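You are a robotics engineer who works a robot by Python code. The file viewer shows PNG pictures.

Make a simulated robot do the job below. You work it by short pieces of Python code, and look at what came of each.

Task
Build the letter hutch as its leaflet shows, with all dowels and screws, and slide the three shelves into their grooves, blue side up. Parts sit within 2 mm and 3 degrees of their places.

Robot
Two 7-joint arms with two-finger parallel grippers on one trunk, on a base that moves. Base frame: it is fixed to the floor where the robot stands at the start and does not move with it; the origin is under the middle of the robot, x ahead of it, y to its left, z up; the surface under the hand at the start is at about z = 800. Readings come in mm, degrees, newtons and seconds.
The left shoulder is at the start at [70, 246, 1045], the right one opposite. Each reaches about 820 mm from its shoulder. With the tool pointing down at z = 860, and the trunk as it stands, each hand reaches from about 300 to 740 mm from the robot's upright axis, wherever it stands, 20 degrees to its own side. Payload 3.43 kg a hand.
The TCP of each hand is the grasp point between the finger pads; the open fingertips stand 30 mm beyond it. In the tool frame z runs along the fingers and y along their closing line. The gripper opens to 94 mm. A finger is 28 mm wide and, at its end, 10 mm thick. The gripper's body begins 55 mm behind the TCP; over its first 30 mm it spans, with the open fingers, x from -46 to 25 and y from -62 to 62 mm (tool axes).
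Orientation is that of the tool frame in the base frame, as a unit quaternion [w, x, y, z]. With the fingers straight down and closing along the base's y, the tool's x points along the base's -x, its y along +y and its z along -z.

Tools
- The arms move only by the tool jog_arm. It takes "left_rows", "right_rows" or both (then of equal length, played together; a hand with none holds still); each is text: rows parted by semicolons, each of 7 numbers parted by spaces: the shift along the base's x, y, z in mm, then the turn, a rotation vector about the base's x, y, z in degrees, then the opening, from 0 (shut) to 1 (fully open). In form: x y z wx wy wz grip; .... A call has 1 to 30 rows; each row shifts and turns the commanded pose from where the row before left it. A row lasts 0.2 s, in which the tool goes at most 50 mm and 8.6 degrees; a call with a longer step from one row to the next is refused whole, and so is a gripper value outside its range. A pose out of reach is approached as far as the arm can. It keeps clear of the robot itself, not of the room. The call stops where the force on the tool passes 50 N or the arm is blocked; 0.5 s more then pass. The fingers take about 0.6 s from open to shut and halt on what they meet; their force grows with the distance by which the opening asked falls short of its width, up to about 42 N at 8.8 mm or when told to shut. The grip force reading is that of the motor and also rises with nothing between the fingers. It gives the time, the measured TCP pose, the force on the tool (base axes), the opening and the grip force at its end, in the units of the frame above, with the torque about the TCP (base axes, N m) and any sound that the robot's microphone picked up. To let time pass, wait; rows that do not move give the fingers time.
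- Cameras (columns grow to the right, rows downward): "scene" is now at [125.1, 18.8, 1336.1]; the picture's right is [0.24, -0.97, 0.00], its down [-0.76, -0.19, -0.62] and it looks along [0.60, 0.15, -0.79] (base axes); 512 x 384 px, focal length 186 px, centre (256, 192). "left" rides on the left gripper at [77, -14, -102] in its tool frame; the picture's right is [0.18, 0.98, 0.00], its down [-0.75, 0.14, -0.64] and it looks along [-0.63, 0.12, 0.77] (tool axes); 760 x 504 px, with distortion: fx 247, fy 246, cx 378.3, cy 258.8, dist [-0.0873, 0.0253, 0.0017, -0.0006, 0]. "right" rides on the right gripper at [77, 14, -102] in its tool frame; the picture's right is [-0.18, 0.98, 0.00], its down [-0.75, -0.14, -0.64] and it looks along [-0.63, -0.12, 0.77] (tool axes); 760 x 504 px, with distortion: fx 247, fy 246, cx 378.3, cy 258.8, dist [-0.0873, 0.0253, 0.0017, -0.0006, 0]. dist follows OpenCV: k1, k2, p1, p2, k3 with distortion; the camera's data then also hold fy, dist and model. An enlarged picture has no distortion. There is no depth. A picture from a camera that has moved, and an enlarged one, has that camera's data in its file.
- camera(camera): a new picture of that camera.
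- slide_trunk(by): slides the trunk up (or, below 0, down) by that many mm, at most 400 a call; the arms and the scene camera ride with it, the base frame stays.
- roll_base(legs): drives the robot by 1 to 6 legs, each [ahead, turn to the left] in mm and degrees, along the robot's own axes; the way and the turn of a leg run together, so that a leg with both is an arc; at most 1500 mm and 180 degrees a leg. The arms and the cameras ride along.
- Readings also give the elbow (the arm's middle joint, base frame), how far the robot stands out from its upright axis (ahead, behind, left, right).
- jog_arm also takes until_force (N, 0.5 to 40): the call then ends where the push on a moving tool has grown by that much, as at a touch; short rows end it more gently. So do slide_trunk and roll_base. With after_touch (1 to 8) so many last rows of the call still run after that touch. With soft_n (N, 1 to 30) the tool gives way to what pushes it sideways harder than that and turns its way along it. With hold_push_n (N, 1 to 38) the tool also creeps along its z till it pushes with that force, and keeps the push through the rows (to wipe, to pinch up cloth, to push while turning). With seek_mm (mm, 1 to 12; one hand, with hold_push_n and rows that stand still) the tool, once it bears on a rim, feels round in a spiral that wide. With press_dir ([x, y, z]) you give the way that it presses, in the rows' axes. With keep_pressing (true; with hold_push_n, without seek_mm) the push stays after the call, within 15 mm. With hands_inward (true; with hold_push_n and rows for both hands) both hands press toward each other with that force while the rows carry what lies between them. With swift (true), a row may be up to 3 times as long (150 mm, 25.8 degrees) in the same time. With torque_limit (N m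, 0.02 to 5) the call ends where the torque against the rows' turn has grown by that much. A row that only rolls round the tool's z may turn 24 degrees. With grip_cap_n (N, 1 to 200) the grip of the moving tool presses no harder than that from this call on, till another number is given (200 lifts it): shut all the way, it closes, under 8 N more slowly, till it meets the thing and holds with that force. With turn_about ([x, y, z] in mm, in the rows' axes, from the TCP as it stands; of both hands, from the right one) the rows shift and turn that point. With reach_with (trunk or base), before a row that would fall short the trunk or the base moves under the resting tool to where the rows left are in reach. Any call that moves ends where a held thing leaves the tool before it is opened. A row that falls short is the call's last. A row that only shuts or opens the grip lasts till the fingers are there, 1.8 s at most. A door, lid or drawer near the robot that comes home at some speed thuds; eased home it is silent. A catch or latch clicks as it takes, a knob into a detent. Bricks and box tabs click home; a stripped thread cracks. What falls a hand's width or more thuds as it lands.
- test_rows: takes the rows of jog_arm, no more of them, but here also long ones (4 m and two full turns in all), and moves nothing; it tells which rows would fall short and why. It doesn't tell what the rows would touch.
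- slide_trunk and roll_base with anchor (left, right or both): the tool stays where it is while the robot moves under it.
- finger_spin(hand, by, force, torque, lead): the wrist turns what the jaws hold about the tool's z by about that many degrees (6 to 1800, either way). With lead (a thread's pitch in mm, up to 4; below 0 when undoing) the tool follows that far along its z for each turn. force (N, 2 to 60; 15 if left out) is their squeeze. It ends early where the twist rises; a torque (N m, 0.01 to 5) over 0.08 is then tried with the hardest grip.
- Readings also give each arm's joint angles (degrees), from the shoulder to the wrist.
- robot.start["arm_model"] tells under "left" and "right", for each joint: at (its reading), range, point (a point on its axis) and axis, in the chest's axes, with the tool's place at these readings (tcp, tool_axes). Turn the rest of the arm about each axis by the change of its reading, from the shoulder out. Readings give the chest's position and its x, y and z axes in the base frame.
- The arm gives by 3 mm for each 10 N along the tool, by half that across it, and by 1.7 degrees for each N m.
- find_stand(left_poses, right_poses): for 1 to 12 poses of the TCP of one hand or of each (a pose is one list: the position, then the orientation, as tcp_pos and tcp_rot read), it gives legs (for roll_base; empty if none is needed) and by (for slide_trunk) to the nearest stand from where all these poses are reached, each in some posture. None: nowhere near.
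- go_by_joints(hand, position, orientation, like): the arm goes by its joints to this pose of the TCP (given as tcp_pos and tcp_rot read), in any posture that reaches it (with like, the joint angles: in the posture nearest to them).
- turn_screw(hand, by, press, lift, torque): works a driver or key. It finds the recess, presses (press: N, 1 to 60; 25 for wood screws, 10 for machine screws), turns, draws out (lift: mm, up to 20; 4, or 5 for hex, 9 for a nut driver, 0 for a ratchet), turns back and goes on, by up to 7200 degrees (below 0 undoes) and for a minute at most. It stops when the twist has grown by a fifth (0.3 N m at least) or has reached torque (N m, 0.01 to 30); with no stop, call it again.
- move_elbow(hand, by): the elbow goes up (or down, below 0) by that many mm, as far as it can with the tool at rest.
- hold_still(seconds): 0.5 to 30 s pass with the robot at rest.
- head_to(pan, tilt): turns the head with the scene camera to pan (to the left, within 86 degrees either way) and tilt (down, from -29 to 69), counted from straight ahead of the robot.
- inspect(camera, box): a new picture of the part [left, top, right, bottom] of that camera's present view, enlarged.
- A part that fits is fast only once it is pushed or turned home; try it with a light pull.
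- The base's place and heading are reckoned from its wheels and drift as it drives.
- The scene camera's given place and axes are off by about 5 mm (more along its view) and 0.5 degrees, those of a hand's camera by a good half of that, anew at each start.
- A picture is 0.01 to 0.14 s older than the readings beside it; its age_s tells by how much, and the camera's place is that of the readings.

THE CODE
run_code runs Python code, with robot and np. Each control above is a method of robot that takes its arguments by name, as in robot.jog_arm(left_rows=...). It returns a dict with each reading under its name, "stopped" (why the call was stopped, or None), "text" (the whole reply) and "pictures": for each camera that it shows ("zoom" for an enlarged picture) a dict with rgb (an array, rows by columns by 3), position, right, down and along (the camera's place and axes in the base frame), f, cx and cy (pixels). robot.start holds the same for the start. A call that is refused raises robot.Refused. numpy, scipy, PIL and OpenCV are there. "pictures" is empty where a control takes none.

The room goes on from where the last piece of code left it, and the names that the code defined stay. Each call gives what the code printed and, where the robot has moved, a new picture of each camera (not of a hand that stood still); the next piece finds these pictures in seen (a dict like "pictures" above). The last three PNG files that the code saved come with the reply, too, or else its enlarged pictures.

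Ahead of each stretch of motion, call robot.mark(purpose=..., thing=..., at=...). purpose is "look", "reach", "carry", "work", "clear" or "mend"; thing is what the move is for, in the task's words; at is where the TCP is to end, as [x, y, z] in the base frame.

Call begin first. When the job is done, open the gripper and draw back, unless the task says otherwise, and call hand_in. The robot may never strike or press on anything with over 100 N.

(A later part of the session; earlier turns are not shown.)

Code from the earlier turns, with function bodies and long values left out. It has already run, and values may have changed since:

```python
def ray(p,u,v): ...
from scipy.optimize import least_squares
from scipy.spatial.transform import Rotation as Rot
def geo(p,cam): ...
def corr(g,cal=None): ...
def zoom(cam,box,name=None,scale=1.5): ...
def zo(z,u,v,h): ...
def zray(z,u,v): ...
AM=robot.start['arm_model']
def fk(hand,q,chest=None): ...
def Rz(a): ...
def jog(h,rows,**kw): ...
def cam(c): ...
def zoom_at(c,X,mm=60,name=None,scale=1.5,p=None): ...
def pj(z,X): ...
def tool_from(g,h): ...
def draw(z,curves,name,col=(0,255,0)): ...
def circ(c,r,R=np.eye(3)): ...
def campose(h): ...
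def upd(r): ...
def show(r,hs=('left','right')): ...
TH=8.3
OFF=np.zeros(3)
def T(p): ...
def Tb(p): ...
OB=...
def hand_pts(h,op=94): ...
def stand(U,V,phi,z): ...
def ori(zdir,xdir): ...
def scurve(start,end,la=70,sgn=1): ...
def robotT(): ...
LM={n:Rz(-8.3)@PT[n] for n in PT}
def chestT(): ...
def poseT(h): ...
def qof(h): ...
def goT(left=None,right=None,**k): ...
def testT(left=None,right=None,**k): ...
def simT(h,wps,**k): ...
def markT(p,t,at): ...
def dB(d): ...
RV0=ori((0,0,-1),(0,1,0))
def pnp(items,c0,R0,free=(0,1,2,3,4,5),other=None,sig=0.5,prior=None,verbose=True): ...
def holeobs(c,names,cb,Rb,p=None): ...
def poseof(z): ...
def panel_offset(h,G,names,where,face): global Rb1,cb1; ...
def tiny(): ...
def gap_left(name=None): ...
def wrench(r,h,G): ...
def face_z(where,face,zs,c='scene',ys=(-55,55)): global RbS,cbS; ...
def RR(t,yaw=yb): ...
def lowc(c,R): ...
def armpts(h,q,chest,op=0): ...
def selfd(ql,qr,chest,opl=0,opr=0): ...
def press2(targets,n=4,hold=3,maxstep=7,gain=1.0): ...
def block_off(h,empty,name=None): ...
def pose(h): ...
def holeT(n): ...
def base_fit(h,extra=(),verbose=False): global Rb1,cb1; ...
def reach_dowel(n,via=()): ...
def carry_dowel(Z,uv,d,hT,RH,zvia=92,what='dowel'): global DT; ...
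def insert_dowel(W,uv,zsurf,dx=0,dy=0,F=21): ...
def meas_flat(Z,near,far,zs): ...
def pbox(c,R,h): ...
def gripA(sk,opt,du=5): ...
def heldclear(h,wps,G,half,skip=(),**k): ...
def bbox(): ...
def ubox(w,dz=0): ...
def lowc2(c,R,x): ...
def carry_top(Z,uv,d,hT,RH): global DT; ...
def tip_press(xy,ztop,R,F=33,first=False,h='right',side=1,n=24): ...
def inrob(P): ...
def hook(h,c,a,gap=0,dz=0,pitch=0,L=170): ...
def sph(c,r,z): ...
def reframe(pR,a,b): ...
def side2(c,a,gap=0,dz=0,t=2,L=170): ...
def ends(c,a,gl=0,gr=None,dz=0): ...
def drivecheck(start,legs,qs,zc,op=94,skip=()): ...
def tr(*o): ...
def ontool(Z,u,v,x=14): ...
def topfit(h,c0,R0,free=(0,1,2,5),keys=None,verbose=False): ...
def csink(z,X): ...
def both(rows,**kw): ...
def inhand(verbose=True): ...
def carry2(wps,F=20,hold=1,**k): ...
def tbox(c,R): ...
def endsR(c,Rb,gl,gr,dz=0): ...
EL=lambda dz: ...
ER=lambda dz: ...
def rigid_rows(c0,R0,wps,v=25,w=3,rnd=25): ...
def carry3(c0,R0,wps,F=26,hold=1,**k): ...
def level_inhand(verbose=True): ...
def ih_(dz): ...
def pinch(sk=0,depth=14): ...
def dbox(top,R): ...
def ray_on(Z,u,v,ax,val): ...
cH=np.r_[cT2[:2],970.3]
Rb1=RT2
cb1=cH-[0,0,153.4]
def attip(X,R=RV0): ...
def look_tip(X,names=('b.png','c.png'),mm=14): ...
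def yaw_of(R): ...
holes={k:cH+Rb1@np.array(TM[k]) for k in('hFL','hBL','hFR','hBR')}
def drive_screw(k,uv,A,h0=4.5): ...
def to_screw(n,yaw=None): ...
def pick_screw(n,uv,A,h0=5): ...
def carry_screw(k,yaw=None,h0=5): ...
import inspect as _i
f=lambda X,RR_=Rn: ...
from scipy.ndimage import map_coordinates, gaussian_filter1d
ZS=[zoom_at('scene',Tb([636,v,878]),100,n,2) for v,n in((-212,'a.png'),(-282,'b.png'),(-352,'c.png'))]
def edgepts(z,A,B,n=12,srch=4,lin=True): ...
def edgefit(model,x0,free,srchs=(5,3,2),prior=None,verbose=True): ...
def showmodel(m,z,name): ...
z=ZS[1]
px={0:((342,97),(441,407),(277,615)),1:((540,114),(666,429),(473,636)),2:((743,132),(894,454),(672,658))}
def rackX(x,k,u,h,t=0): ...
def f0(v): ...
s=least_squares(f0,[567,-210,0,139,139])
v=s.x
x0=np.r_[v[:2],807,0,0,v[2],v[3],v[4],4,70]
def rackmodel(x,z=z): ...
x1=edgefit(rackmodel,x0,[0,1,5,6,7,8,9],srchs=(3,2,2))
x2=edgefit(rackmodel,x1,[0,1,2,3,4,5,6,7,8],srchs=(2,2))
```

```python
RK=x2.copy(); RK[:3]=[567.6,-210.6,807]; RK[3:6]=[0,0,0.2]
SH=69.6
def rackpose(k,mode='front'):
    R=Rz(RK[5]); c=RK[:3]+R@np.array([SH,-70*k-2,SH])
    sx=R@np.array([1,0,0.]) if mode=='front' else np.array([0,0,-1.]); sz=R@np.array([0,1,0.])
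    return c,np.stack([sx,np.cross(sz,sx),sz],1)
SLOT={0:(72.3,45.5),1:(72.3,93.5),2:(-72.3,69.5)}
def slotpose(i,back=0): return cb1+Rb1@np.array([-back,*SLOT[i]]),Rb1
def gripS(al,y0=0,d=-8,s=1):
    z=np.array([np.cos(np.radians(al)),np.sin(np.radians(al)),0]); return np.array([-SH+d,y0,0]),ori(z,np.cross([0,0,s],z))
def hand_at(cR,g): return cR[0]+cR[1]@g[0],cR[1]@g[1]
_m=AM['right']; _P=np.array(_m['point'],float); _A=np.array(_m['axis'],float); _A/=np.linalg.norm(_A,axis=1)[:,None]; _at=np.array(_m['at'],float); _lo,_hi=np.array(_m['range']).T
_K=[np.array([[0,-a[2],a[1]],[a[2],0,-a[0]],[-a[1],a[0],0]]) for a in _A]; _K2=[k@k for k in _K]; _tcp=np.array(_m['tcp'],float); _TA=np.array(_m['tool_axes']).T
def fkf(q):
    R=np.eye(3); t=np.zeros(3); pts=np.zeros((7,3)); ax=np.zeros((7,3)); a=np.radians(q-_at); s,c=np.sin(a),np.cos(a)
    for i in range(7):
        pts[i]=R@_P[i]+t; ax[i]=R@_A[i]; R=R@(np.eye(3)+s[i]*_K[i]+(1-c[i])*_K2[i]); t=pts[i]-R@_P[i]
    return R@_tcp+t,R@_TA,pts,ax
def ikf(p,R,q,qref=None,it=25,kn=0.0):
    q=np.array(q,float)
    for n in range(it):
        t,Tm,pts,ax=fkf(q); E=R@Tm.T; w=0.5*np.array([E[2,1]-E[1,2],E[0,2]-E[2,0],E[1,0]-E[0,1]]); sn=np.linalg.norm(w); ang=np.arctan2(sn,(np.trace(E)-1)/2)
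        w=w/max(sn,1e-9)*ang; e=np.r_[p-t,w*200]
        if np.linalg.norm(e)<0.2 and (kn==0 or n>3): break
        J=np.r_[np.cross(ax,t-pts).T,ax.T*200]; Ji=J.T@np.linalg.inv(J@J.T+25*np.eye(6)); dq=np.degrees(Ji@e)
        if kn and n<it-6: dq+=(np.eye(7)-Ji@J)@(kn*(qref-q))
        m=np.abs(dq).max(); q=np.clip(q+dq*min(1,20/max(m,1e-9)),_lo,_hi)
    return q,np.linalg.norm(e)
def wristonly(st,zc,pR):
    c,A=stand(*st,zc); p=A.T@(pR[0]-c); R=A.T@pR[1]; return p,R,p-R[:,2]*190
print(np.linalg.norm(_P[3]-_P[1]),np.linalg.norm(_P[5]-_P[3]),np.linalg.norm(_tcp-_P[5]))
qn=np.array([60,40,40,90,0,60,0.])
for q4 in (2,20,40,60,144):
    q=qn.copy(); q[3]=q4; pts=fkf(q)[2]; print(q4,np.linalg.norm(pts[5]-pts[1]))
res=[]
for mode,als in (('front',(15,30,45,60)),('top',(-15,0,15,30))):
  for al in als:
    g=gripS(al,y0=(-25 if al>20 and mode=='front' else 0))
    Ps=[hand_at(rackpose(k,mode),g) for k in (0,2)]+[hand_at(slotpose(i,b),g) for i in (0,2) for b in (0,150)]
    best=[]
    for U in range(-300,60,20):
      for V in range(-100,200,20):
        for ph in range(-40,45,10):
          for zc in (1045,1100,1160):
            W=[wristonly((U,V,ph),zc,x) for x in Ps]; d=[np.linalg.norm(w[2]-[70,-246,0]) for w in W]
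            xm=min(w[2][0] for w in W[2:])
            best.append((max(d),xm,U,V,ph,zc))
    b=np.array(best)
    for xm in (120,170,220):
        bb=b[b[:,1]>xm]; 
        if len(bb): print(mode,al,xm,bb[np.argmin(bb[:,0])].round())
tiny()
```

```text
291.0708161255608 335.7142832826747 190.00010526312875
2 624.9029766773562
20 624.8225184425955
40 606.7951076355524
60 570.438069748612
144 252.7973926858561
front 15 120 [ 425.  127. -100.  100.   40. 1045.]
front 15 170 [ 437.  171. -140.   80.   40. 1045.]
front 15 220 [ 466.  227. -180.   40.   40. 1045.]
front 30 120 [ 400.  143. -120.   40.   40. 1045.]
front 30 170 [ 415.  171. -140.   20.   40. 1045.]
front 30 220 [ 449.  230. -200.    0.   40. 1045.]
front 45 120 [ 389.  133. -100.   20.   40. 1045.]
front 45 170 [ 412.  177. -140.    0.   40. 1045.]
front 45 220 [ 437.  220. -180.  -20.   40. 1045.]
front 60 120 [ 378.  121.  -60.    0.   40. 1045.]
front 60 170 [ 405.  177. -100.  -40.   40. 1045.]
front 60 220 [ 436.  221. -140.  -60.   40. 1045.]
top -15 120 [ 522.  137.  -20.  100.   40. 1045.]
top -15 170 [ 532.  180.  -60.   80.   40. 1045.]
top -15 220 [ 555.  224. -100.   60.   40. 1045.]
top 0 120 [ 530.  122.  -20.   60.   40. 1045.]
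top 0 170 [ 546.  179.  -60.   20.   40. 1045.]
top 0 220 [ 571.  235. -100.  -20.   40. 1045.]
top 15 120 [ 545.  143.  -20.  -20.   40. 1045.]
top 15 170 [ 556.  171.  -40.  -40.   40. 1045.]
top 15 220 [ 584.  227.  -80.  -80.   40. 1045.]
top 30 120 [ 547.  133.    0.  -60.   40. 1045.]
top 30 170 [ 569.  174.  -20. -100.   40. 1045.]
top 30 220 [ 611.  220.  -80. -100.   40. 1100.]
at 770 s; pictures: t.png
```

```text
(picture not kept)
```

```python
from scipy.spatial.transform import Slerp
def interp(wps,v=45,w=10):
    out=[wps[0]]
    for (p0,R0),(p1,R1) in zip(wps[:-1],wps[1:]):
        rv=Rot.from_matrix(R1@R0.T).as_rotvec(); n=int(max(np.linalg.norm(p1-p0)/v,np.degrees(np.linalg.norm(rv))/w))+1
        for t in np.linspace(0,1,n+1)[1:]: out.append((p0+(p1-p0)*t,Rot.from_rotvec(rv*t).as_matrix()@R0))
    return out
def sdbox(P,lo,hi):
    d=np.maximum(np.array(lo)-P,P-np.array(hi)); return np.linalg.norm(np.maximum(d,0),axis=1)+np.minimum(d.max(1),0)
HP=hand_pts('right',30); HPall=np.r_[HP['body'][0],HP['cam'][0]]
def bodyclear(q):
    p,R,j,ax=fkf(q); P=p+HPall@R.T; W=p+HP['wrist'][0]@R.T; F=np.linspace(j[3],j[5],6)
    o=1e9
    for lo,hi in (((-150,-175,-170),(135,175,120)),((-200,-90,-1000),(-45,90,0))):
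        o=min(o,sdbox(P,lo,hi).min(),sdbox(W,lo,hi).min()-52,sdbox(F,lo,hi).min()-52)
    return o
def cycle(g,mode,k,i):
    cR=rackpose(k,mode); pk=hand_at(cR,g); up=(pk[0]+[0,0,35],pk[1]); s0=hand_at(slotpose(i,150),g); s1=hand_at(slotpose(i,0),g)
    Rm=Slerp([0,1],Rot.from_matrix([pk[1],s0[1]]))(.6).as_matrix()
    return [pk,up,(np.array([330,-100,max(up[0][2],960)]),Rm),(s0[0]+[-10,-150,25],s0[1]),s0,s1]
def evalstand(st,zc,g,mode,q0,ks=((2,0),(0,1)),verbose=False):
    c,A=stand(*st,zc); out=[]
    for k,i in ks:
        ps=interp(cycle(g,mode,k,i)); ps=[(A.T@(p-c),A.T@R) for p,R in ps]
        q,e=ikf(*ps[0],q0,qref=q0,it=40,kn=0.3)
        if e>1: return None
        Q=[]
        for p,R in ps:
            q,e=ikf(p,R,q,it=8)
            if e>1.5: return None
            Q.append(q)
        Q=np.array(Q); out.append(Q)
        if verbose: print(np.c_[Q,[bodyclear(q) for q in Q],[fkf(q)[2][3][2]+zc for q in Q]][::2].round().astype(int))
    Q=np.concatenate(out); lim=np.minimum(Q-_lo,_hi-Q).min(); dq=max(np.abs(np.diff(o,axis=0)).max() for o in out)
    return dict(lim=round(lim),q4=round(Q[:,3].min()),q6=(round(np.abs(Q[:,5]).min()),round(np.abs(Q[:,5]).max())),body=round(min(bodyclear(q) for q in Q[::2])),dq=round(dq),elb=round(min(fkf(q)[2][3][2] for q in Q[::2])+zc))
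import time; t0=time.time()
q0=np.array([90,60,60,70,60,70,-100.])
for mode,al,y0 in (('front',45,-25),('front',30,-25),('top',0,0),('top',15,0)):
  for s in (1,-1):
    for st in ((-140,0,20),(-140,40,30),(-180,60,10),(-100,40,30)):
        print(mode,al,s,st,evalstand(st,1100,gripS(al,y0,s=s),mode,q0+[0,0,0,0,0,0,(1-s)*90]))
print(time.time()-t0); tiny()
```

```text
front 45 1 (-140, 0, 20) None
front 45 1 (-140, 40, 30) None
front 45 1 (-180, 60, 10) None
front 45 1 (-100, 40, 30) None
front 45 -1 (-140, 0, 20) None
front 45 -1 (-140, 40, 30) None
front 45 -1 (-180, 60, 10) None
front 45 -1 (-100, 40, 30) None
front 30 1 (-140, 0, 20) None
front 30 1 (-140, 40, 30) None
front 30 1 (-180, 60, 10) None
front 30 1 (-100, 40, 30) None
front 30 -1 (-140, 0, 20) None
front 30 -1 (-140, 40, 30) None
front 30 -1 (-180, 60, 10) None
front 30 -1 (-100, 40, 30) None
top 0 1 (-140, 0, 20) None
top 0 1 (-140, 40, 30) None
top 0 1 (-180, 60, 10) None
top 0 1 (-100, 40, 30) None
top 0 -1 (-140, 0, 20) None
top 0 -1 (-140, 40, 30) None
top 0 -1 (-180, 60, 10) None
top 0 -1 (-100, 40, 30) None
top 15 1 (-140, 0, 20) None
top 15 1 (-140, 40, 30) None
top 15 1 (-180, 60, 10) None
top 15 1 (-100, 40, 30) None
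top 15 -1 (-140, 0, 20) None
top 15 -1 (-140, 40, 30) None
top 15 -1 (-180, 60, 10) None
top 15 -1 (-100, 40, 30) None
0.8457505702972412
at 770 s; pictures: t.png
```

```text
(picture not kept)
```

```python
q=np.array(qof('right'),float); print(fkf(q)[0],fk('right',q)[0])
p,R=fkf(q+5)[:2]; print(ikf(p,R,q))
st=(-140,0,20); c,A=stand(*st,1100); g=gripS(45,-25)
for p,R in cycle(g,'front',2,0):
    p=A.T@(p-c); R=A.T@R; print(p.round(),R[:,2].round(2),R[:,0].round(2),np.linalg.norm(p-190*R[:,2]-[70,-246,0]).round(),ikf(p,R,q0,it=60),ikf(p,R,q0,qref=q0,it=40,kn=.3)[1])
tiny()
```

```text
[ 365.59 -152.01  -87.72] [ 365.59 -152.01  -87.72]
(array([125.95,  60.  ,  82.96, 133.91,  83.44, 112.07, -30.4 ]), np.float64(0.06408367322074443))
[ 537. -571. -198.] [ 0.67 -0.24 -0.71] [-0.67  0.24 -0.71] 445.0 (array([ 113.79,   94.32,   57.36,  100.67,   45.54,   50.48, -152.56]), np.float64(0.002158680641106312)) 0.10937451384256051
[ 537. -571. -163.] [ 0.67 -0.24 -0.71] [-0.67  0.24 -0.71] 442.0 (array([ 117.65,   95.32,   59.56,  101.64,   46.69,   56.95, -158.31]), np.float64(0.020088031004475173)) 0.08608039418362419
[ 407. -255. -140.] [ 0.89  0.24 -0.4 ] [-0.41  0.8  -0.43] 189.0 (array([101.01, 118.84,  59.37, 144.  ,   9.2 ,  39.9 , -72.91]), np.float64(150.12305263910136)) 149.56278582029054
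[ 372.   50. -213.] [0.95 0.32 0.  ] [-0.32  0.95  0.  ] 339.0 (array([ 66.82,  17.35,  62.44, 125.84, -79.69, 123.14, -30.51]), np.float64(0.00088054271699388)) 0.19573266327147693
[ 433.  187. -238.] [0.95 0.32 0.  ] [-0.32  0.95  0.  ] 477.0 (array([ 69.86,  -8.88,  63.99,  91.86, -57.51, 110.11, -14.95]), np.float64(0.030847075832341343)) 0.17973737038141333
[ 568.  121. -238.] [0.95 0.32 0.  ] [-0.32  0.95  0.  ] 501.0 (array([ 68.54,   6.09,  73.08,  84.96, -52.17,  80.77,  -1.67]), np.float64(0.03775074033462805)) 0.18351954502490153
at 770 s; pictures: t.png
```

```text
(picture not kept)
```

```python
def cycle(g,mode,k,i):
    cR=rackpose(k,mode); pk=hand_at(cR,g); up=(pk[0]+[-10,0,35],pk[1]); s0=hand_at(slotpose(i,150),g); s1=hand_at(slotpose(i,0),g)
    sl=Slerp([0,1],Rot.from_matrix([pk[1],s0[1]]))
    return [pk,up,(np.array([400,up[0][1]+10,up[0][2]+10]),sl(.1).as_matrix()),(np.array([290,-110,915]),sl(.65).as_matrix()),(np.array([s0[0][0]-25,30,s0[0][2]+15]),s0[1]),(s0[0]+[-15,-30,0],s0[1]),s0,s1]
q0=np.array([90,70,60,70,50,60,-140.]); t0=time.time(); out=[]
for al,y0 in ((45,-25),(30,-25),(60,-25)):
  for s in (1,-1):
    for Su,Sv in ((-100,-190),(-130,-190),(-100,-130),(-130,-130),(-80,-160)):
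      for ph in (-15,0,15):
        for zc in (1060,1140):
          o=np.array([Su,Sv,0])-Rz(ph)@np.array([70,-246,0]); st=(round(o[0]),round(o[1]),ph)
          if st[1]>150: continue
          e=evalstand(st,zc,gripS(al,y0,s=s),'front',q0+[0,0,0,0,0,0,(1-s)*90])
          if e: out.append((al,s,st,zc,e))
print(time.time()-t0,len(out))
for o in sorted(out,key=lambda o:-min(o[4]['lim'],o[4]['q6'][0],o[4]['body']/2,o[4]['q4']-25))[:30]: print(o)
tiny()
```

```text
5.186008930206299 15
(30, 1, (-261, 30, 15), 1140, {'lim': 6, 'q4': 50, 'q6': (15, 115), 'body': 56, 'dq': 18, 'elb': 975})
(30, 1, (-200, 56, 0), 1140, {'lim': 4, 'q4': 50, 'q6': (16, 88), 'body': 26, 'dq': 17, 'elb': 900})
(45, 1, (-170, 56, 0), 1140, {'lim': 2, 'q4': 64, 'q6': (21, 70), 'body': 25, 'dq': 32, 'elb': 904})
(45, -1, (-134, 126, -15), 1140, {'lim': 3, 'q4': 39, 'q6': (2, 46), 'body': 11, 'dq': 25, 'elb': 855})
(30, 1, (-170, 56, 0), 1140, {'lim': 2, 'q4': 57, 'q6': (20, 96), 'body': 7, 'dq': 18, 'elb': 902})
(30, 1, (-231, 30, 15), 1140, {'lim': 2, 'q4': 58, 'q6': (19, 127), 'body': 33, 'dq': 20, 'elb': 973})
(60, -1, (-84, 96, -15), 1140, {'lim': 2, 'q4': 54, 'q6': (2, 62), 'body': 8, 'dq': 34, 'elb': 857})
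(60, -1, (-150, 86, 0), 1140, {'lim': 2, 'q4': 54, 'q6': (3, 63), 'body': 43, 'dq': 33, 'elb': 926})
(60, -1, (-104, 66, -15), 1140, {'lim': 5, 'q4': 49, 'q6': (1, 63), 'body': 11, 'dq': 23, 'elb': 851})
(60, -1, (-170, 56, 0), 1140, {'lim': 5, 'q4': 49, 'q6': (1, 63), 'body': 30, 'dq': 43, 'elb': 852})
(60, -1, (-134, 66, -15), 1140, {'lim': 4, 'q4': 26, 'q6': (1, 64), 'body': 22, 'dq': 20, 'elb': 850})
(60, -1, (-261, 30, 15), 1140, {'lim': 5, 'q4': 26, 'q6': (6, 66), 'body': 107, 'dq': 46, 'elb': 988})
(60, -1, (-104, 126, -15), 1140, {'lim': 2, 'q4': 36, 'q6': (1, 64), 'body': 17, 'dq': 25, 'elb': 850})
(45, -1, (-104, 126, -15), 1140, {'lim': 0, 'q4': 55, 'q6': (0, 48), 'body': 3, 'dq': 30, 'elb': 852})
(60, -1, (-200, 56, 0), 1140, {'lim': 6, 'q4': 26, 'q6': (0, 64), 'body': 41, 'dq': 33, 'elb': 850})
at 770 s; pictures: t.png
```

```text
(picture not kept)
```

```python
print(evalstand((-261,30,15),1140,gripS(30,-25),'front',q0,verbose=True))
print(evalstand((-220,56,5),1200,gripS(35,-25),'front',q0,verbose=True))
tiny()
```

```text
[[  85   63   71   61   48   15 -130  277 1116]
 [  91   76   72   80   39   23 -127  295 1132]
 [  90   91   73  100   28   27 -119  305 1132]
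 [  92   99   69  115   16   28 -100  286 1129]
 [  98   98   58  125   -9   32  -65  247 1122]
 [ 101   90   46  131  -36   45  -31  195 1124]
 [  94   75   44  134  -56   68  -13  138 1125]
 [  83   60   46  134  -70   92   -8   96 1099]
 [  70   44   52  128  -84  113  -10   74 1046]
 [  66   28   61  117  -77  115  -16   99 1018]
 [  64   12   66  101  -69  112  -16  122 1001]
 [  61   -3   70   81  -62  104  -13  128  990]
 [  61   -7   73   68  -56   91   -5  127  994]
 [  62   -6   76   58  -52   77    4  132 1002]]
[[  84   54   74   70   20   34 -110  263 1113]
 [  90   65   73   88   17   42 -111  280 1131]
 [  90   77   74  108    8   49 -104  270 1131]
 [  87   84   74  121   -1   49  -87  242 1128]
 [  81   86   72  128  -20   47  -54  208 1124]
 [  74   84   69  133  -46   54  -22  166 1114]
 [  68   72   68  138  -63   77  -15   98 1085]
 [  59   53   70  136  -80  101  -17   56 1031]
 [  57   34   75  124  -76  107  -24   83  996]
 [  57   17   79  108  -71  107  -26  110  979]
 [  56    1   81   89  -66  102  -23  123  975]
 [  58   -3   84   76  -60   90  -16  127  986]
 [  61   -2   87   67  -54   76   -7  136  997]]
{'lim': 6, 'q4': 50, 'q6': (15, 115), 'body': 56, 'dq': 18, 'elb': 975}
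[[  78   47   73   50   71   13 -154  250 1147]
 [  84   62   72   73   47   20 -133  275 1175]
 [  81   77   77   94   32   23 -120  293 1179]
 [  75   85   79  108   16   23  -97  279 1181]
 [  66   84   83  118  -15   25  -56  243 1172]
 [  56   79   86  123  -43   35  -26  191 1150]
 [  47   70   86  125  -62   48  -11  143 1113]
 [  38   60   85  124  -78   62   -4  107 1066]
 [  31   48   84  118  -93   73    2   94 1013]
 [  30   31   86  108  -89   75   -7   90  971]
 [  30   14   88   94  -86   75  -10   84  949]
 [  30   -4   88   74  -85   73   -8   61  952]
 [  35  -11   90   60  -82   66    0   60  973]
 [  42  -14   92   48  -79   57   12   71  996]]
[[  78   40   75   62   27   30 -116  238 1145]
 [  83   52   75   82   20   39 -113  260 1168]
 [  82   65   76  103   10   45 -104  258 1171]
 [  76   73   79  115    0   43  -87  233 1166]
 [  63   75   84  122  -22   38  -53  203 1151]
 [  49   74   89  125  -53   41  -17  165 1128]
 [  40   65   89  129  -70   57   -8  106 1087]
 [  31   52   87  128  -87   72   -5   65 1026]
 [  31   33   89  117  -83   75  -15   69  978]
 [  31   16   90  103  -81   76  -19   78  954]
 [  32   -2   90   84  -81   75  -17   68  956]
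 [  37   -8   93   71  -76   68  -10   67  975]
 [  43   -9   96   61  -72   58   -1   81  997]]
{'lim': 6, 'q4': 37, 'q6': (13, 76), 'body': 60, 'dq': 21, 'elb': 949}
at 770 s; pictures: t.png
```

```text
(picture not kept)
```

```python
P=cam('right'); p,R=campose('right')
Z1=zoom('right',[150,280,290,410],'a.png',1.2); Z2=zoom('right',[490,260,630,390],'b.png',1.2)
Z3=zoom_at('left',Tb(holes['hFL']+[2,0,7-7]),25,'c.png',1.2)
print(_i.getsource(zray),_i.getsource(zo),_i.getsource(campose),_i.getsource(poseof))
```

```text
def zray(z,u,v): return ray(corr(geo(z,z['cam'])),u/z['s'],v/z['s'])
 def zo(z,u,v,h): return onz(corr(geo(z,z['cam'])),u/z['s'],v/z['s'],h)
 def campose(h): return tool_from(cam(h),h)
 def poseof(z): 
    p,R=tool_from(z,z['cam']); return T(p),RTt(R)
at 770 s; pictures: a.png, b.png, c.png
```

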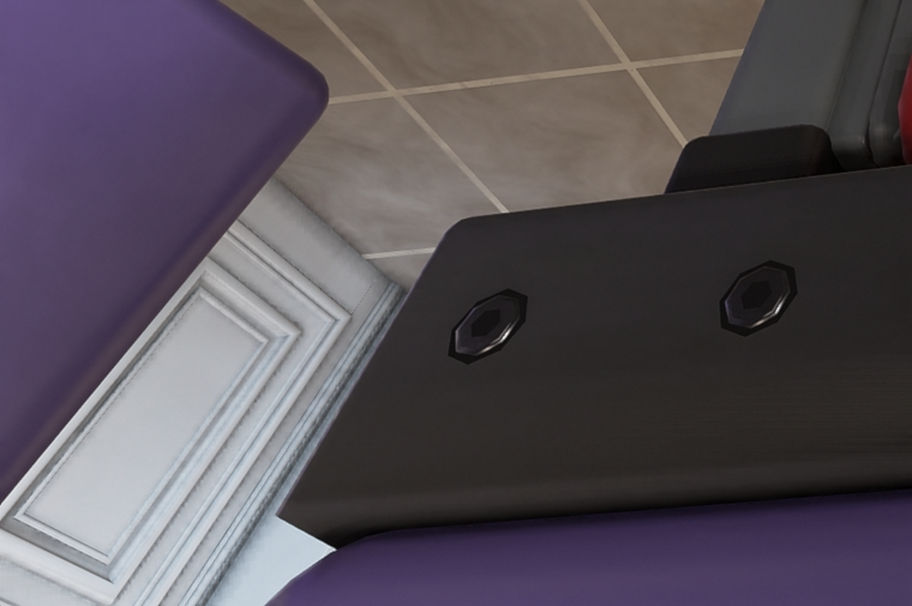

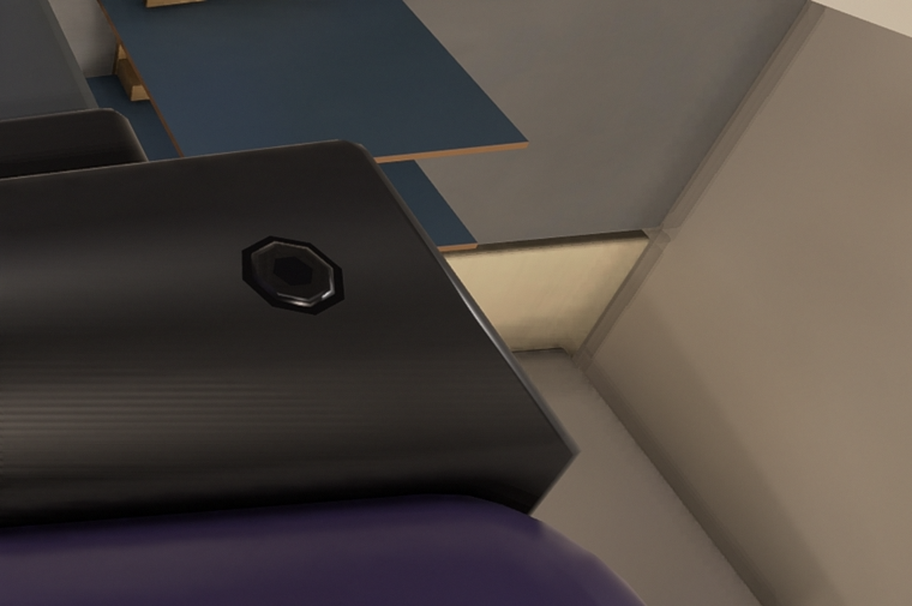

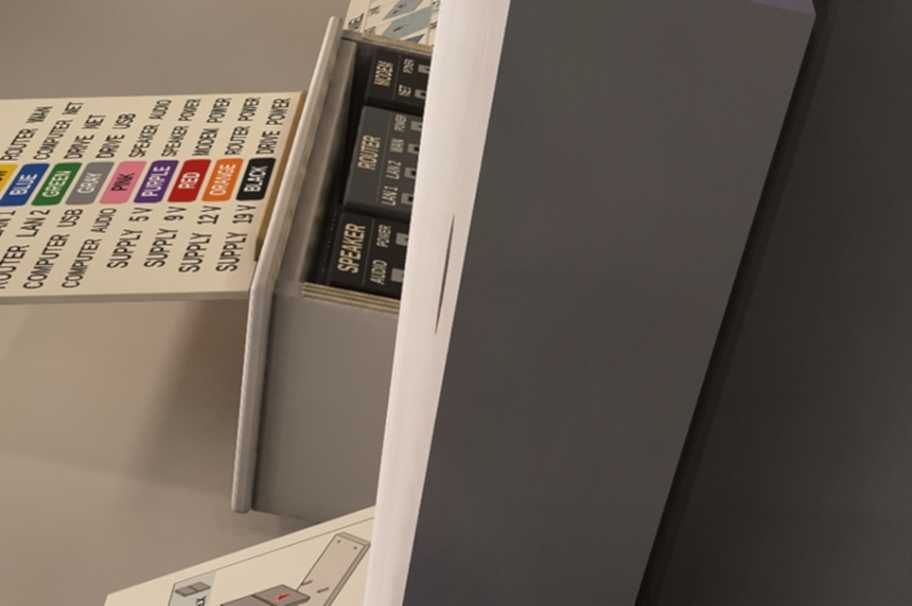

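```python
def toolray(z,u,v):
    p,R=tool_from(z,z['cam']); r=zray(z,u,v); g=corr(geo(z,z['cam']))
    d=r[1] if isinstance(r,tuple) else r
    return R.T@(g['position']-p),R.T@np.array(d).ravel()
for z,uv in((Z1,(457,218)),(Z2,(358,142)),(Z1,(276,516)),(Z2,(580,452))):
    o,d=toolray(z,*uv); print([(o+d*(x-o[0])/d[0]).round(1) for x in (25,20,15)])
S3=np.array([220,120,-1.]); S4=robotT(); S5=np.array([-240,45,10.]); print(S4)
pl,Rl=poseT('left'); pr,Rr=poseT('right')
def Rhz(yaw,pitch=0,s=-1):
    z=Rz(yaw)@np.array([np.cos(np.radians(pitch)),0,-np.sin(np.radians(pitch))]); return ori(z,np.cross([0,0,s],z))
parkL5=(np.array([150,505,1085.]),Rhz(-50,18))
parkL=reframe(parkL5,S5,S4); print(parkL[0])
Lw=[(pl,Rl,0.42),(pl-Rl[:,2]*45,Rl,0.42),(pl-Rl[:,2]*110+[-30,0,45],Rhz(-78,5),0.3),(*parkL,0.0)]
Rw=[(np.array([399,-38,1160.]),RV0)]
ql,_=simT('left',Lw,op=40,skip=('T','B')); qr,_=simT('right',Rw,op=46)
print(testT(left=Lw,right=Rw))
legs=scurve(S4,S3,la=35); print(legs); drivecheck(S4,legs,{'left':ql,'right':qr},1258,op=40)
tiny()
```

```text
[array([ 25. , -46.5, -57.1]), array([ 20. , -52.1, -53.2]), array([ 15. , -57.8, -49.2])]
[array([ 25. ,  47.2, -57.5]), array([ 20. ,  50.3, -53.6]), array([ 15. ,  53.4, -49.6])]
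[array([ 25. , -46.6, -76.2]), array([ 20. , -52.3, -74. ]), array([ 15. , -58. , -71.8])]
[array([ 25. ,  47.3, -76.1]), array([ 20. ,  50.4, -73.9]), array([ 15. ,  53.6, -71.7])]
[-28.36 145.29  17.94]
[ 294.32  654.78 1085.  ]
0 [438. 441. 964.] [  76   27   50   47   61 -110   -6] e0.0 sw51 [(101, 'body', 'tray'), (103, 'body', 'table'), (111, 'fore', 'tray')]
3 [426. 503. 976.] [  76   33   51   44   62 -116   -1] e0.0 sw50 [(115, 'body', 'tray'), (126, 'wrist', 'tray'), (127, 'fore', 'tray')]
6 [ 376.  576. 1026.] [ 97  57  40  74  48 -92 -11] e0.0 sw51 [(172, 'body', 'tray'), (191, 'fing', 'tray'), (193, 'wrist', 'tray')]
9 [ 317.  632. 1068.] [120  89  37  96  13 -68   1] e0.0 sw75 [(223, 'body', 'tray'), (233, 'fing', 'tray'), (252, 'wrist', 'tray')]
11 [ 294.  655. 1085.] [119 101  47 102  -4 -63  13] e0.0 sw86 [(243, 'body', 'tray'), (250, 'fing', 'tray'), (275, 'body', 'blue')]
worst ((101, 'body', 'tray'), 0)
0 [ 368.  103. 1173.] [122  57  77 130  78 108 -37] e0.0 sw78 [(194, 'fing', 'T'), (209, 'fing', 'A'), (245, 'fing', 'D')]
3 [ 390.    3. 1164.] [127  78  70 134  67 119 -57] e0.0 sw87 [(197, 'fing', 'T'), (216, 'fing', 'A'), (254, 'body', 'T')]
5 [ 399.  -38. 1160.] [128  86  69 134  60 125 -67] e0.0 sw92 [(210, 'fing', 'T'), (231, 'fing', 'A'), (260, 'fing', 'prop2')]
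worst ((191, 'fing', 'T'), 2)
every row is in reach
[[35.0, -26.1], [180.7, 0.0], [35.0, 7.1]]
((74, 'fing', 'leaflet', 'left'), 61, [176.0, 124.0, -8.0]) 44
at 770 s; pictures: scene, t.png
```

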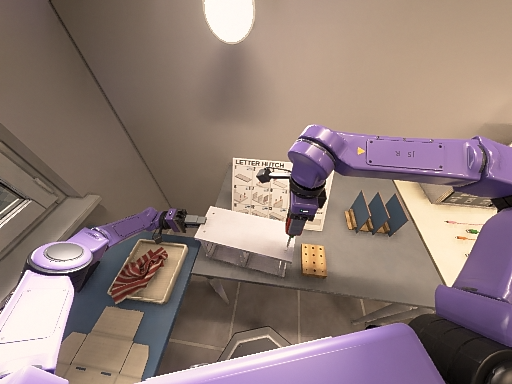

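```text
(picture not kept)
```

```python
P=cam('scene'); g=corr(geo(P,'scene'))
def rayT(g,u,v):
    r=ray(g,u,v); d=np.array(r[1] if isinstance(r,tuple) else r).ravel(); o=T(g['position']); return o,T(g['position']+d)-o
for uv in((160,195),(100,100),(37,0)):
    o,d=rayT(g,*uv); print((o+d*(964-o[0])/d[0]).round())
for uv in((100,198),(60,190),(0,250)):
    o,d=rayT(g,*uv); print([(o+d*(v-o[1])/d[1]).round() for v in(900,1100,1300)])
zoom('scene',[0,90,220,255],'a.png',1.6)
```

```text
[ 964. 1090.  417.]
[ 964. 1106. 1164.]
[ 964. 1112. 1522.]
[array([503., 900., 958.]), array([ 615., 1100.,  793.]), array([ 727., 1300.,  628.])]
[array([ 427.,  900., 1091.]), array([ 518., 1100.,  963.]), array([ 609., 1300.,  835.])]
[array([ 216.,  900., 1077.]), array([ 249., 1100.,  945.]), array([ 282., 1300.,  813.])]
at 770 s; pictures: a.png
```

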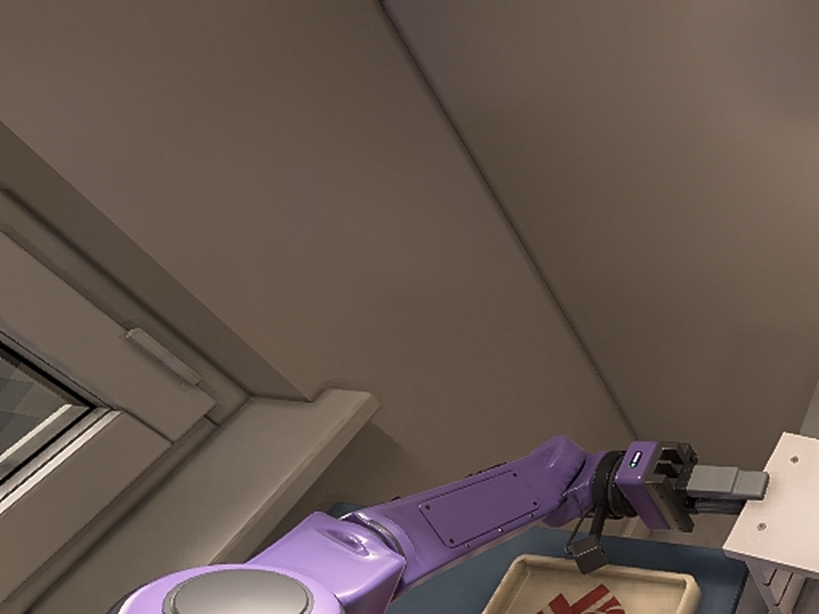

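```python
markT('clear','top board',parkL[0])
jog('left',[[0,0,0,0,0,0,0.42],[0,0,0,0,0,0,0.42]])
pl,Rl=poseT('left')
Lw=[(pl-Rl[:,2]*45,Rl,0.42),(pl-Rl[:,2]*110+[-30,0,45],Rhz(-78,5),0.3),(*parkL,0.0)]
r=goT(left=Lw,right=Rw,v=35)
A=zoom_at('left',Tb(holes['hBL']),60,'a.png',1.2)
S4=robotT(); legs=scurve(S4,S3,la=35); print(legs); drivecheck(S4,legs,{'left':qof('left'),'right':qof('right')},chestT()[0][2],op=46)
```

```text
t 771.7 stopped: None
  left [367.7 507.1 963.8] z [0.215, -0.977, 0.003] y [-0.001, -0.003, -1.0] F [-0.6, -0.2, -0.6] [-0.11, 0.6, -1.23] T [-0.02, 0.01, -0.01] open 39.6 gf 0.0 q [76, 27, 50, 47, 61, -110, -6] elb [80, 610, 1180]
   {'stops so far': '1, the hardest at 86 N'}
t 774.4 stopped: None
  left [ 195.1  697.  1087.4] z [0.796, -0.519, -0.312] y [-0.258, 0.175, -0.95] F [-1.0, -0.2, 0.1]  T [0.01, 0.01, -0.01] open 0.0 gf 28.3 q [132, 105, 37, 103, -11, -64, 19] elb [-250, 643, 1205]
  right [ 399.5   29.  1160.5] z [-0.003, -0.003, -1.0] y [0.989, 0.15, -0.003] F [1.4, 0.1, -3.8]  T [0.0, 0.03, -0.03] open 46.2 gf 42.3 q [131, 86, 66, 134, 60, 125, -68] elb [288, -280, 1285]
   {'stops so far': '1, the hardest at 86 N'}
[[35.0, -25.9], [180.7, 0.0], [35.0, 7.1]]
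((76, 'fing', 'leaflet', 'left'), 61, [176.0, 124.0, -8.0]) 44
at 774 s; pictures: scene, right, left, a.png
```

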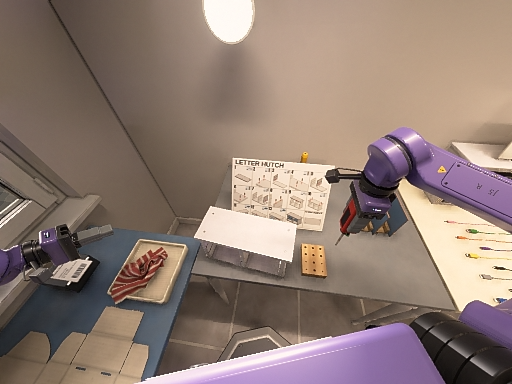

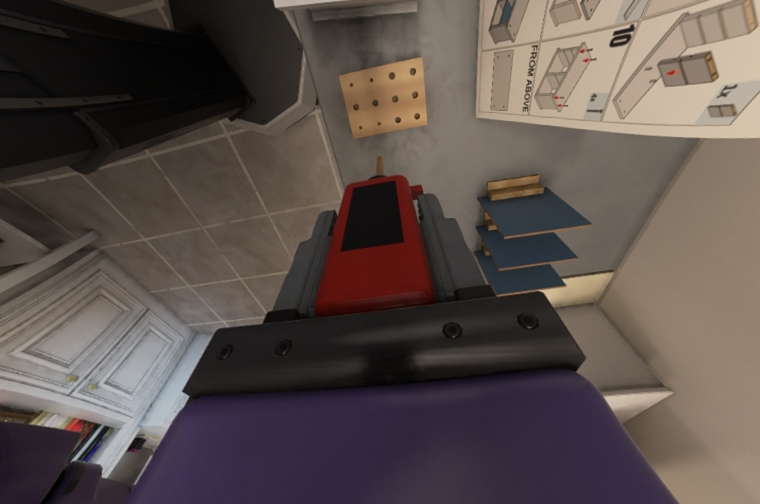

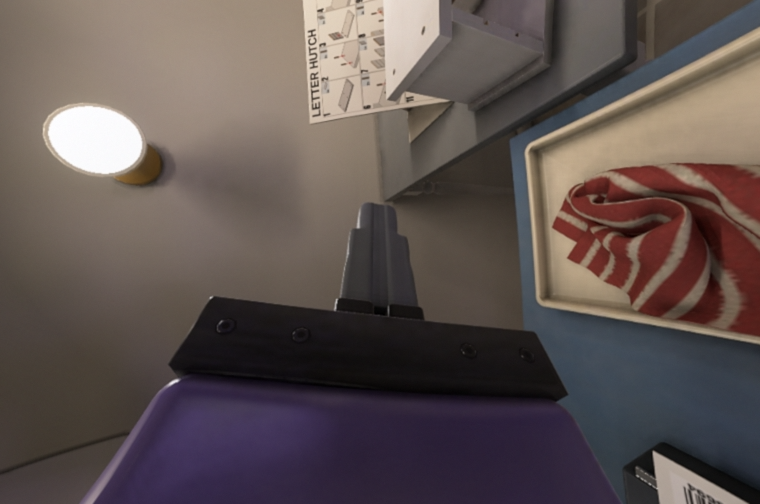

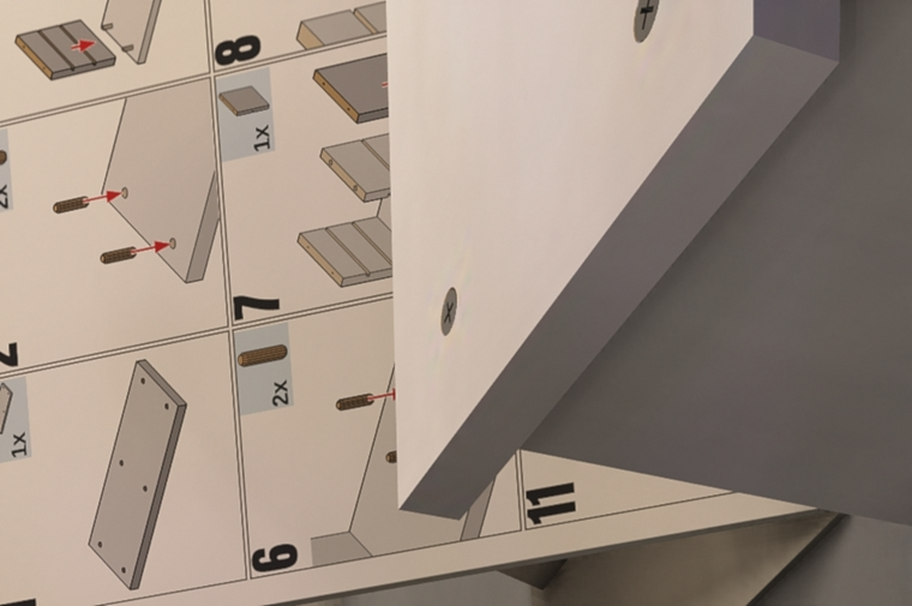

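```python
def HX(x,a,b,c):
    """hutch point: a depth, b left, c above the base's top"""
    return x[:3]+Rot.from_rotvec(np.radians(x[3:6])).as_matrix()@np.array([a,b,c])
def topmodel(zs):
    def m(x):
        P=lambda *a:HX(x,*a); D,W,H=x[6],x[7],153.4; o=[]
        for z in zs: o+=[(z,P(-D,-W+5,H),P(-D,W-5,H),20),(z,P(D,-W+5,H),P(D,W-5,H),20),(z,P(-D+4,W,H),P(D-4,W,H),10),(z,P(-D+4,-W,H),P(D-4,-W,H),10)]
        return o
    return m
zH=zoom_at('scene',Tb(cH-[20,0,50]),420,None,2)
x=edgefit(topmodel([zH]),np.r_[cb1+[-2,0,0],0,0,-6.6,70,170],[0,1,5,6,7],srchs=(6,3,2)); showmodel(topmodel([zH])(x),zH,'a.png')
HU=x.copy()
markT('carry','screwdriver',reframe(poseT('right'),S4,S3)[0])
r=upd(robot.roll_base(legs=legs)); show(r); print(robotT())
```

```text
x [423.66, 255.6, 816.9, 0.0, 0.0, -6.82, 70.48, 170.72] 
sd [0.04, 0.06, 0.0, 0.0, 0.0, 0.02, 0.04, 0.06] 
res px [-0.0, -0.01, -0.0, -0.01]
t 778.5 stopped: None
  left [ 617.3  595.6 1086.5] z [0.581, -0.752, -0.311] y [-0.187, 0.249, -0.95] F [-0.2, -0.6, 0.2]  T [0.0, -0.02, 0.01] open 0.0 gf 29.6 q [132, 105, 37, 103, -11, -64, 19] elb [184, 689, 1204]
  right [ 590.2 -103.1 1161.3] z [0.004, -0.005, -1.0] y [0.984, -0.18, 0.005] F [-0.1, 0.4, -2.2]  T [0.01, -0.04, 0.02] open 46.2 gf 41.8 q [131, 86, 66, 134, 60, 125, -67] elb [385, -358, 1282]
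   {'stops so far': '1, the hardest at 86 N'}
[223.64 118.4   -1.76]
at 779 s; pictures: scene, right, left, a.png
```

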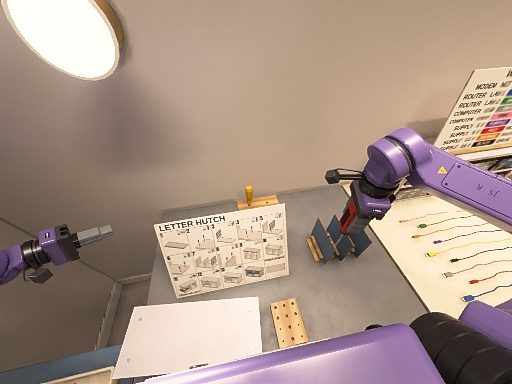

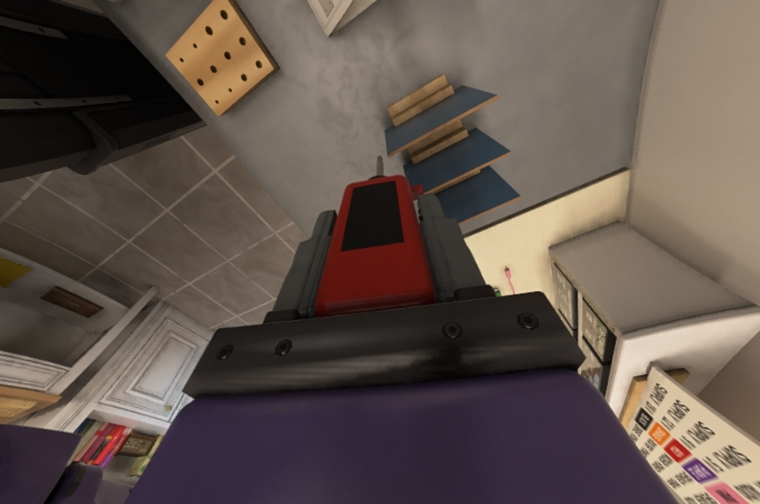

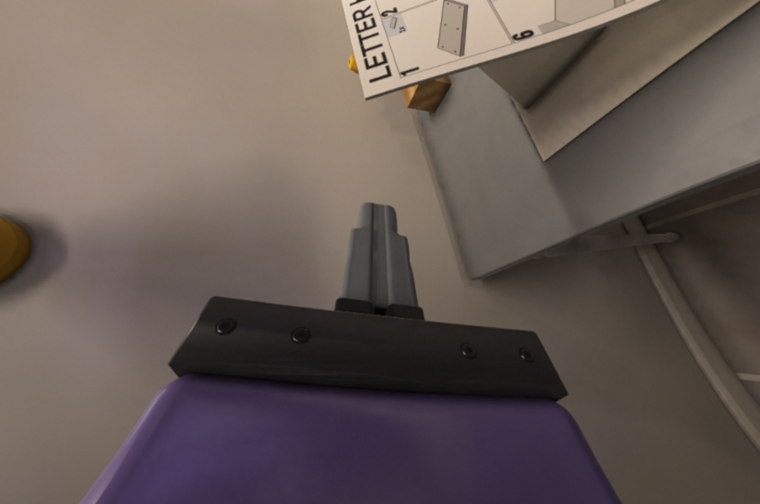

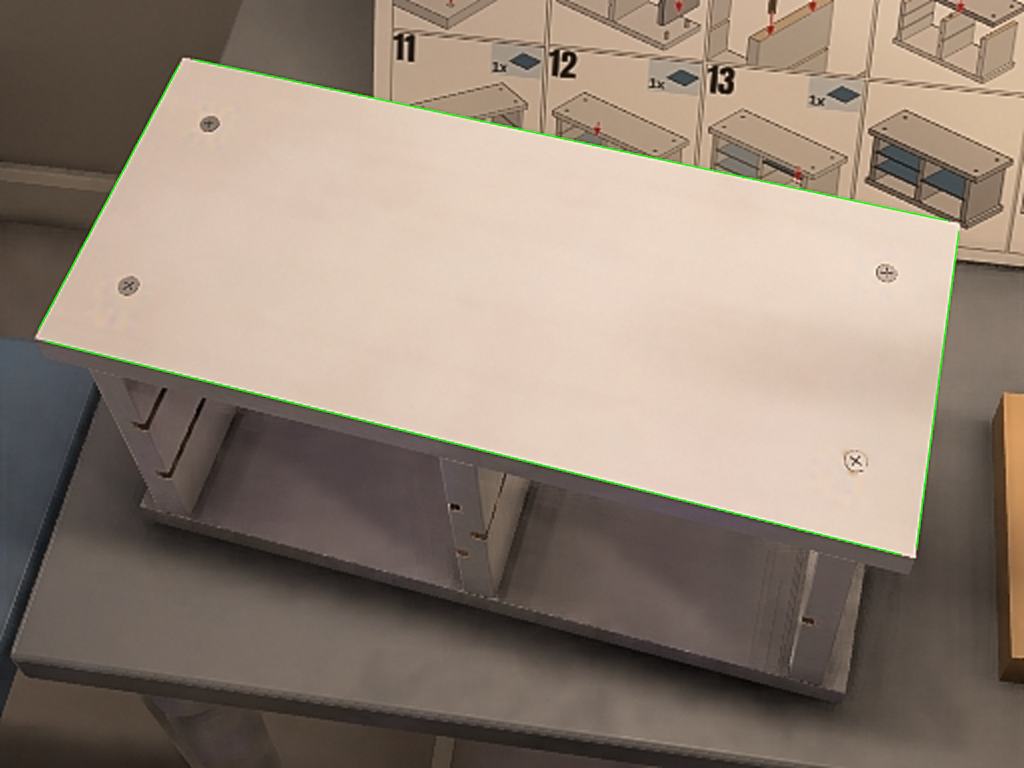

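```python
def relocate(zs_fn,srchs=(8,4,2),verbose=True):
    """zs_fn: list of (zoom, A, B, n) with table-frame edges; corrects TH, OFF"""
    global TH,OFF
    c=np.array([450,100,0.])
    def m(x):
        f=lambda X:Rz(x[2])@(np.array(X,float)-c)+c+[x[0],x[1],0]
        return [(z,f(A),f(B),n) for z,A,B,n in zs_fn]
    x=edgefit(m,np.zeros(3),[0,1,2],srchs=srchs,verbose=verbose)
    o=Tb(Rz(x[2])@(-c)+c+[x[0],x[1],0]); TH=TH+x[2]; OFF=np.r_[o[:2],0]; print('TH',TH,'OFF',OFF,'robot',robotT())
def inset(A,B,e=.06): A=np.array(A,float);B=np.array(B,float); return A+(B-A)*e,B+(A-B)*e
def blockedges(z): return [(z,*inset(LM[a],LM[b]),10) for a,b in(('kBL','kBR'),('kBR','kFR'),('kFR','kFL'),('kFL','kBL'))]
zK=zoom_at('scene',Tb([414,-7,832]),220,None,2); zH=zoom_at('scene',Tb(cH),420,None,2)
E=blockedges(zK)[:2]+blockedges(zK)[3:]+topmodel([zH])(HU)[1:]
relocate(E,srchs=(10,5,2))
showmodel(E,zK,'a.png'); showmodel(E,zH,'b.png')
A=zoom_at('scene',Tb(LM['drvhole']),80,None,2); draw(A,[circ(Tb(LM['drvhole']),5)],'c.png')
```

```text
x [3.47, -5.9, -0.38] 
sd [0.04, 0.06, 0.01] 
res px [-0.02, -0.32, 0.35, -0.08, -1.22, -2.04]
TH 8.17909658971314 OFF [2.19 5.16 0.  ] robot [220.02 122.79  -1.38]
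at 779 s; pictures: a.png, b.png, c.png
```

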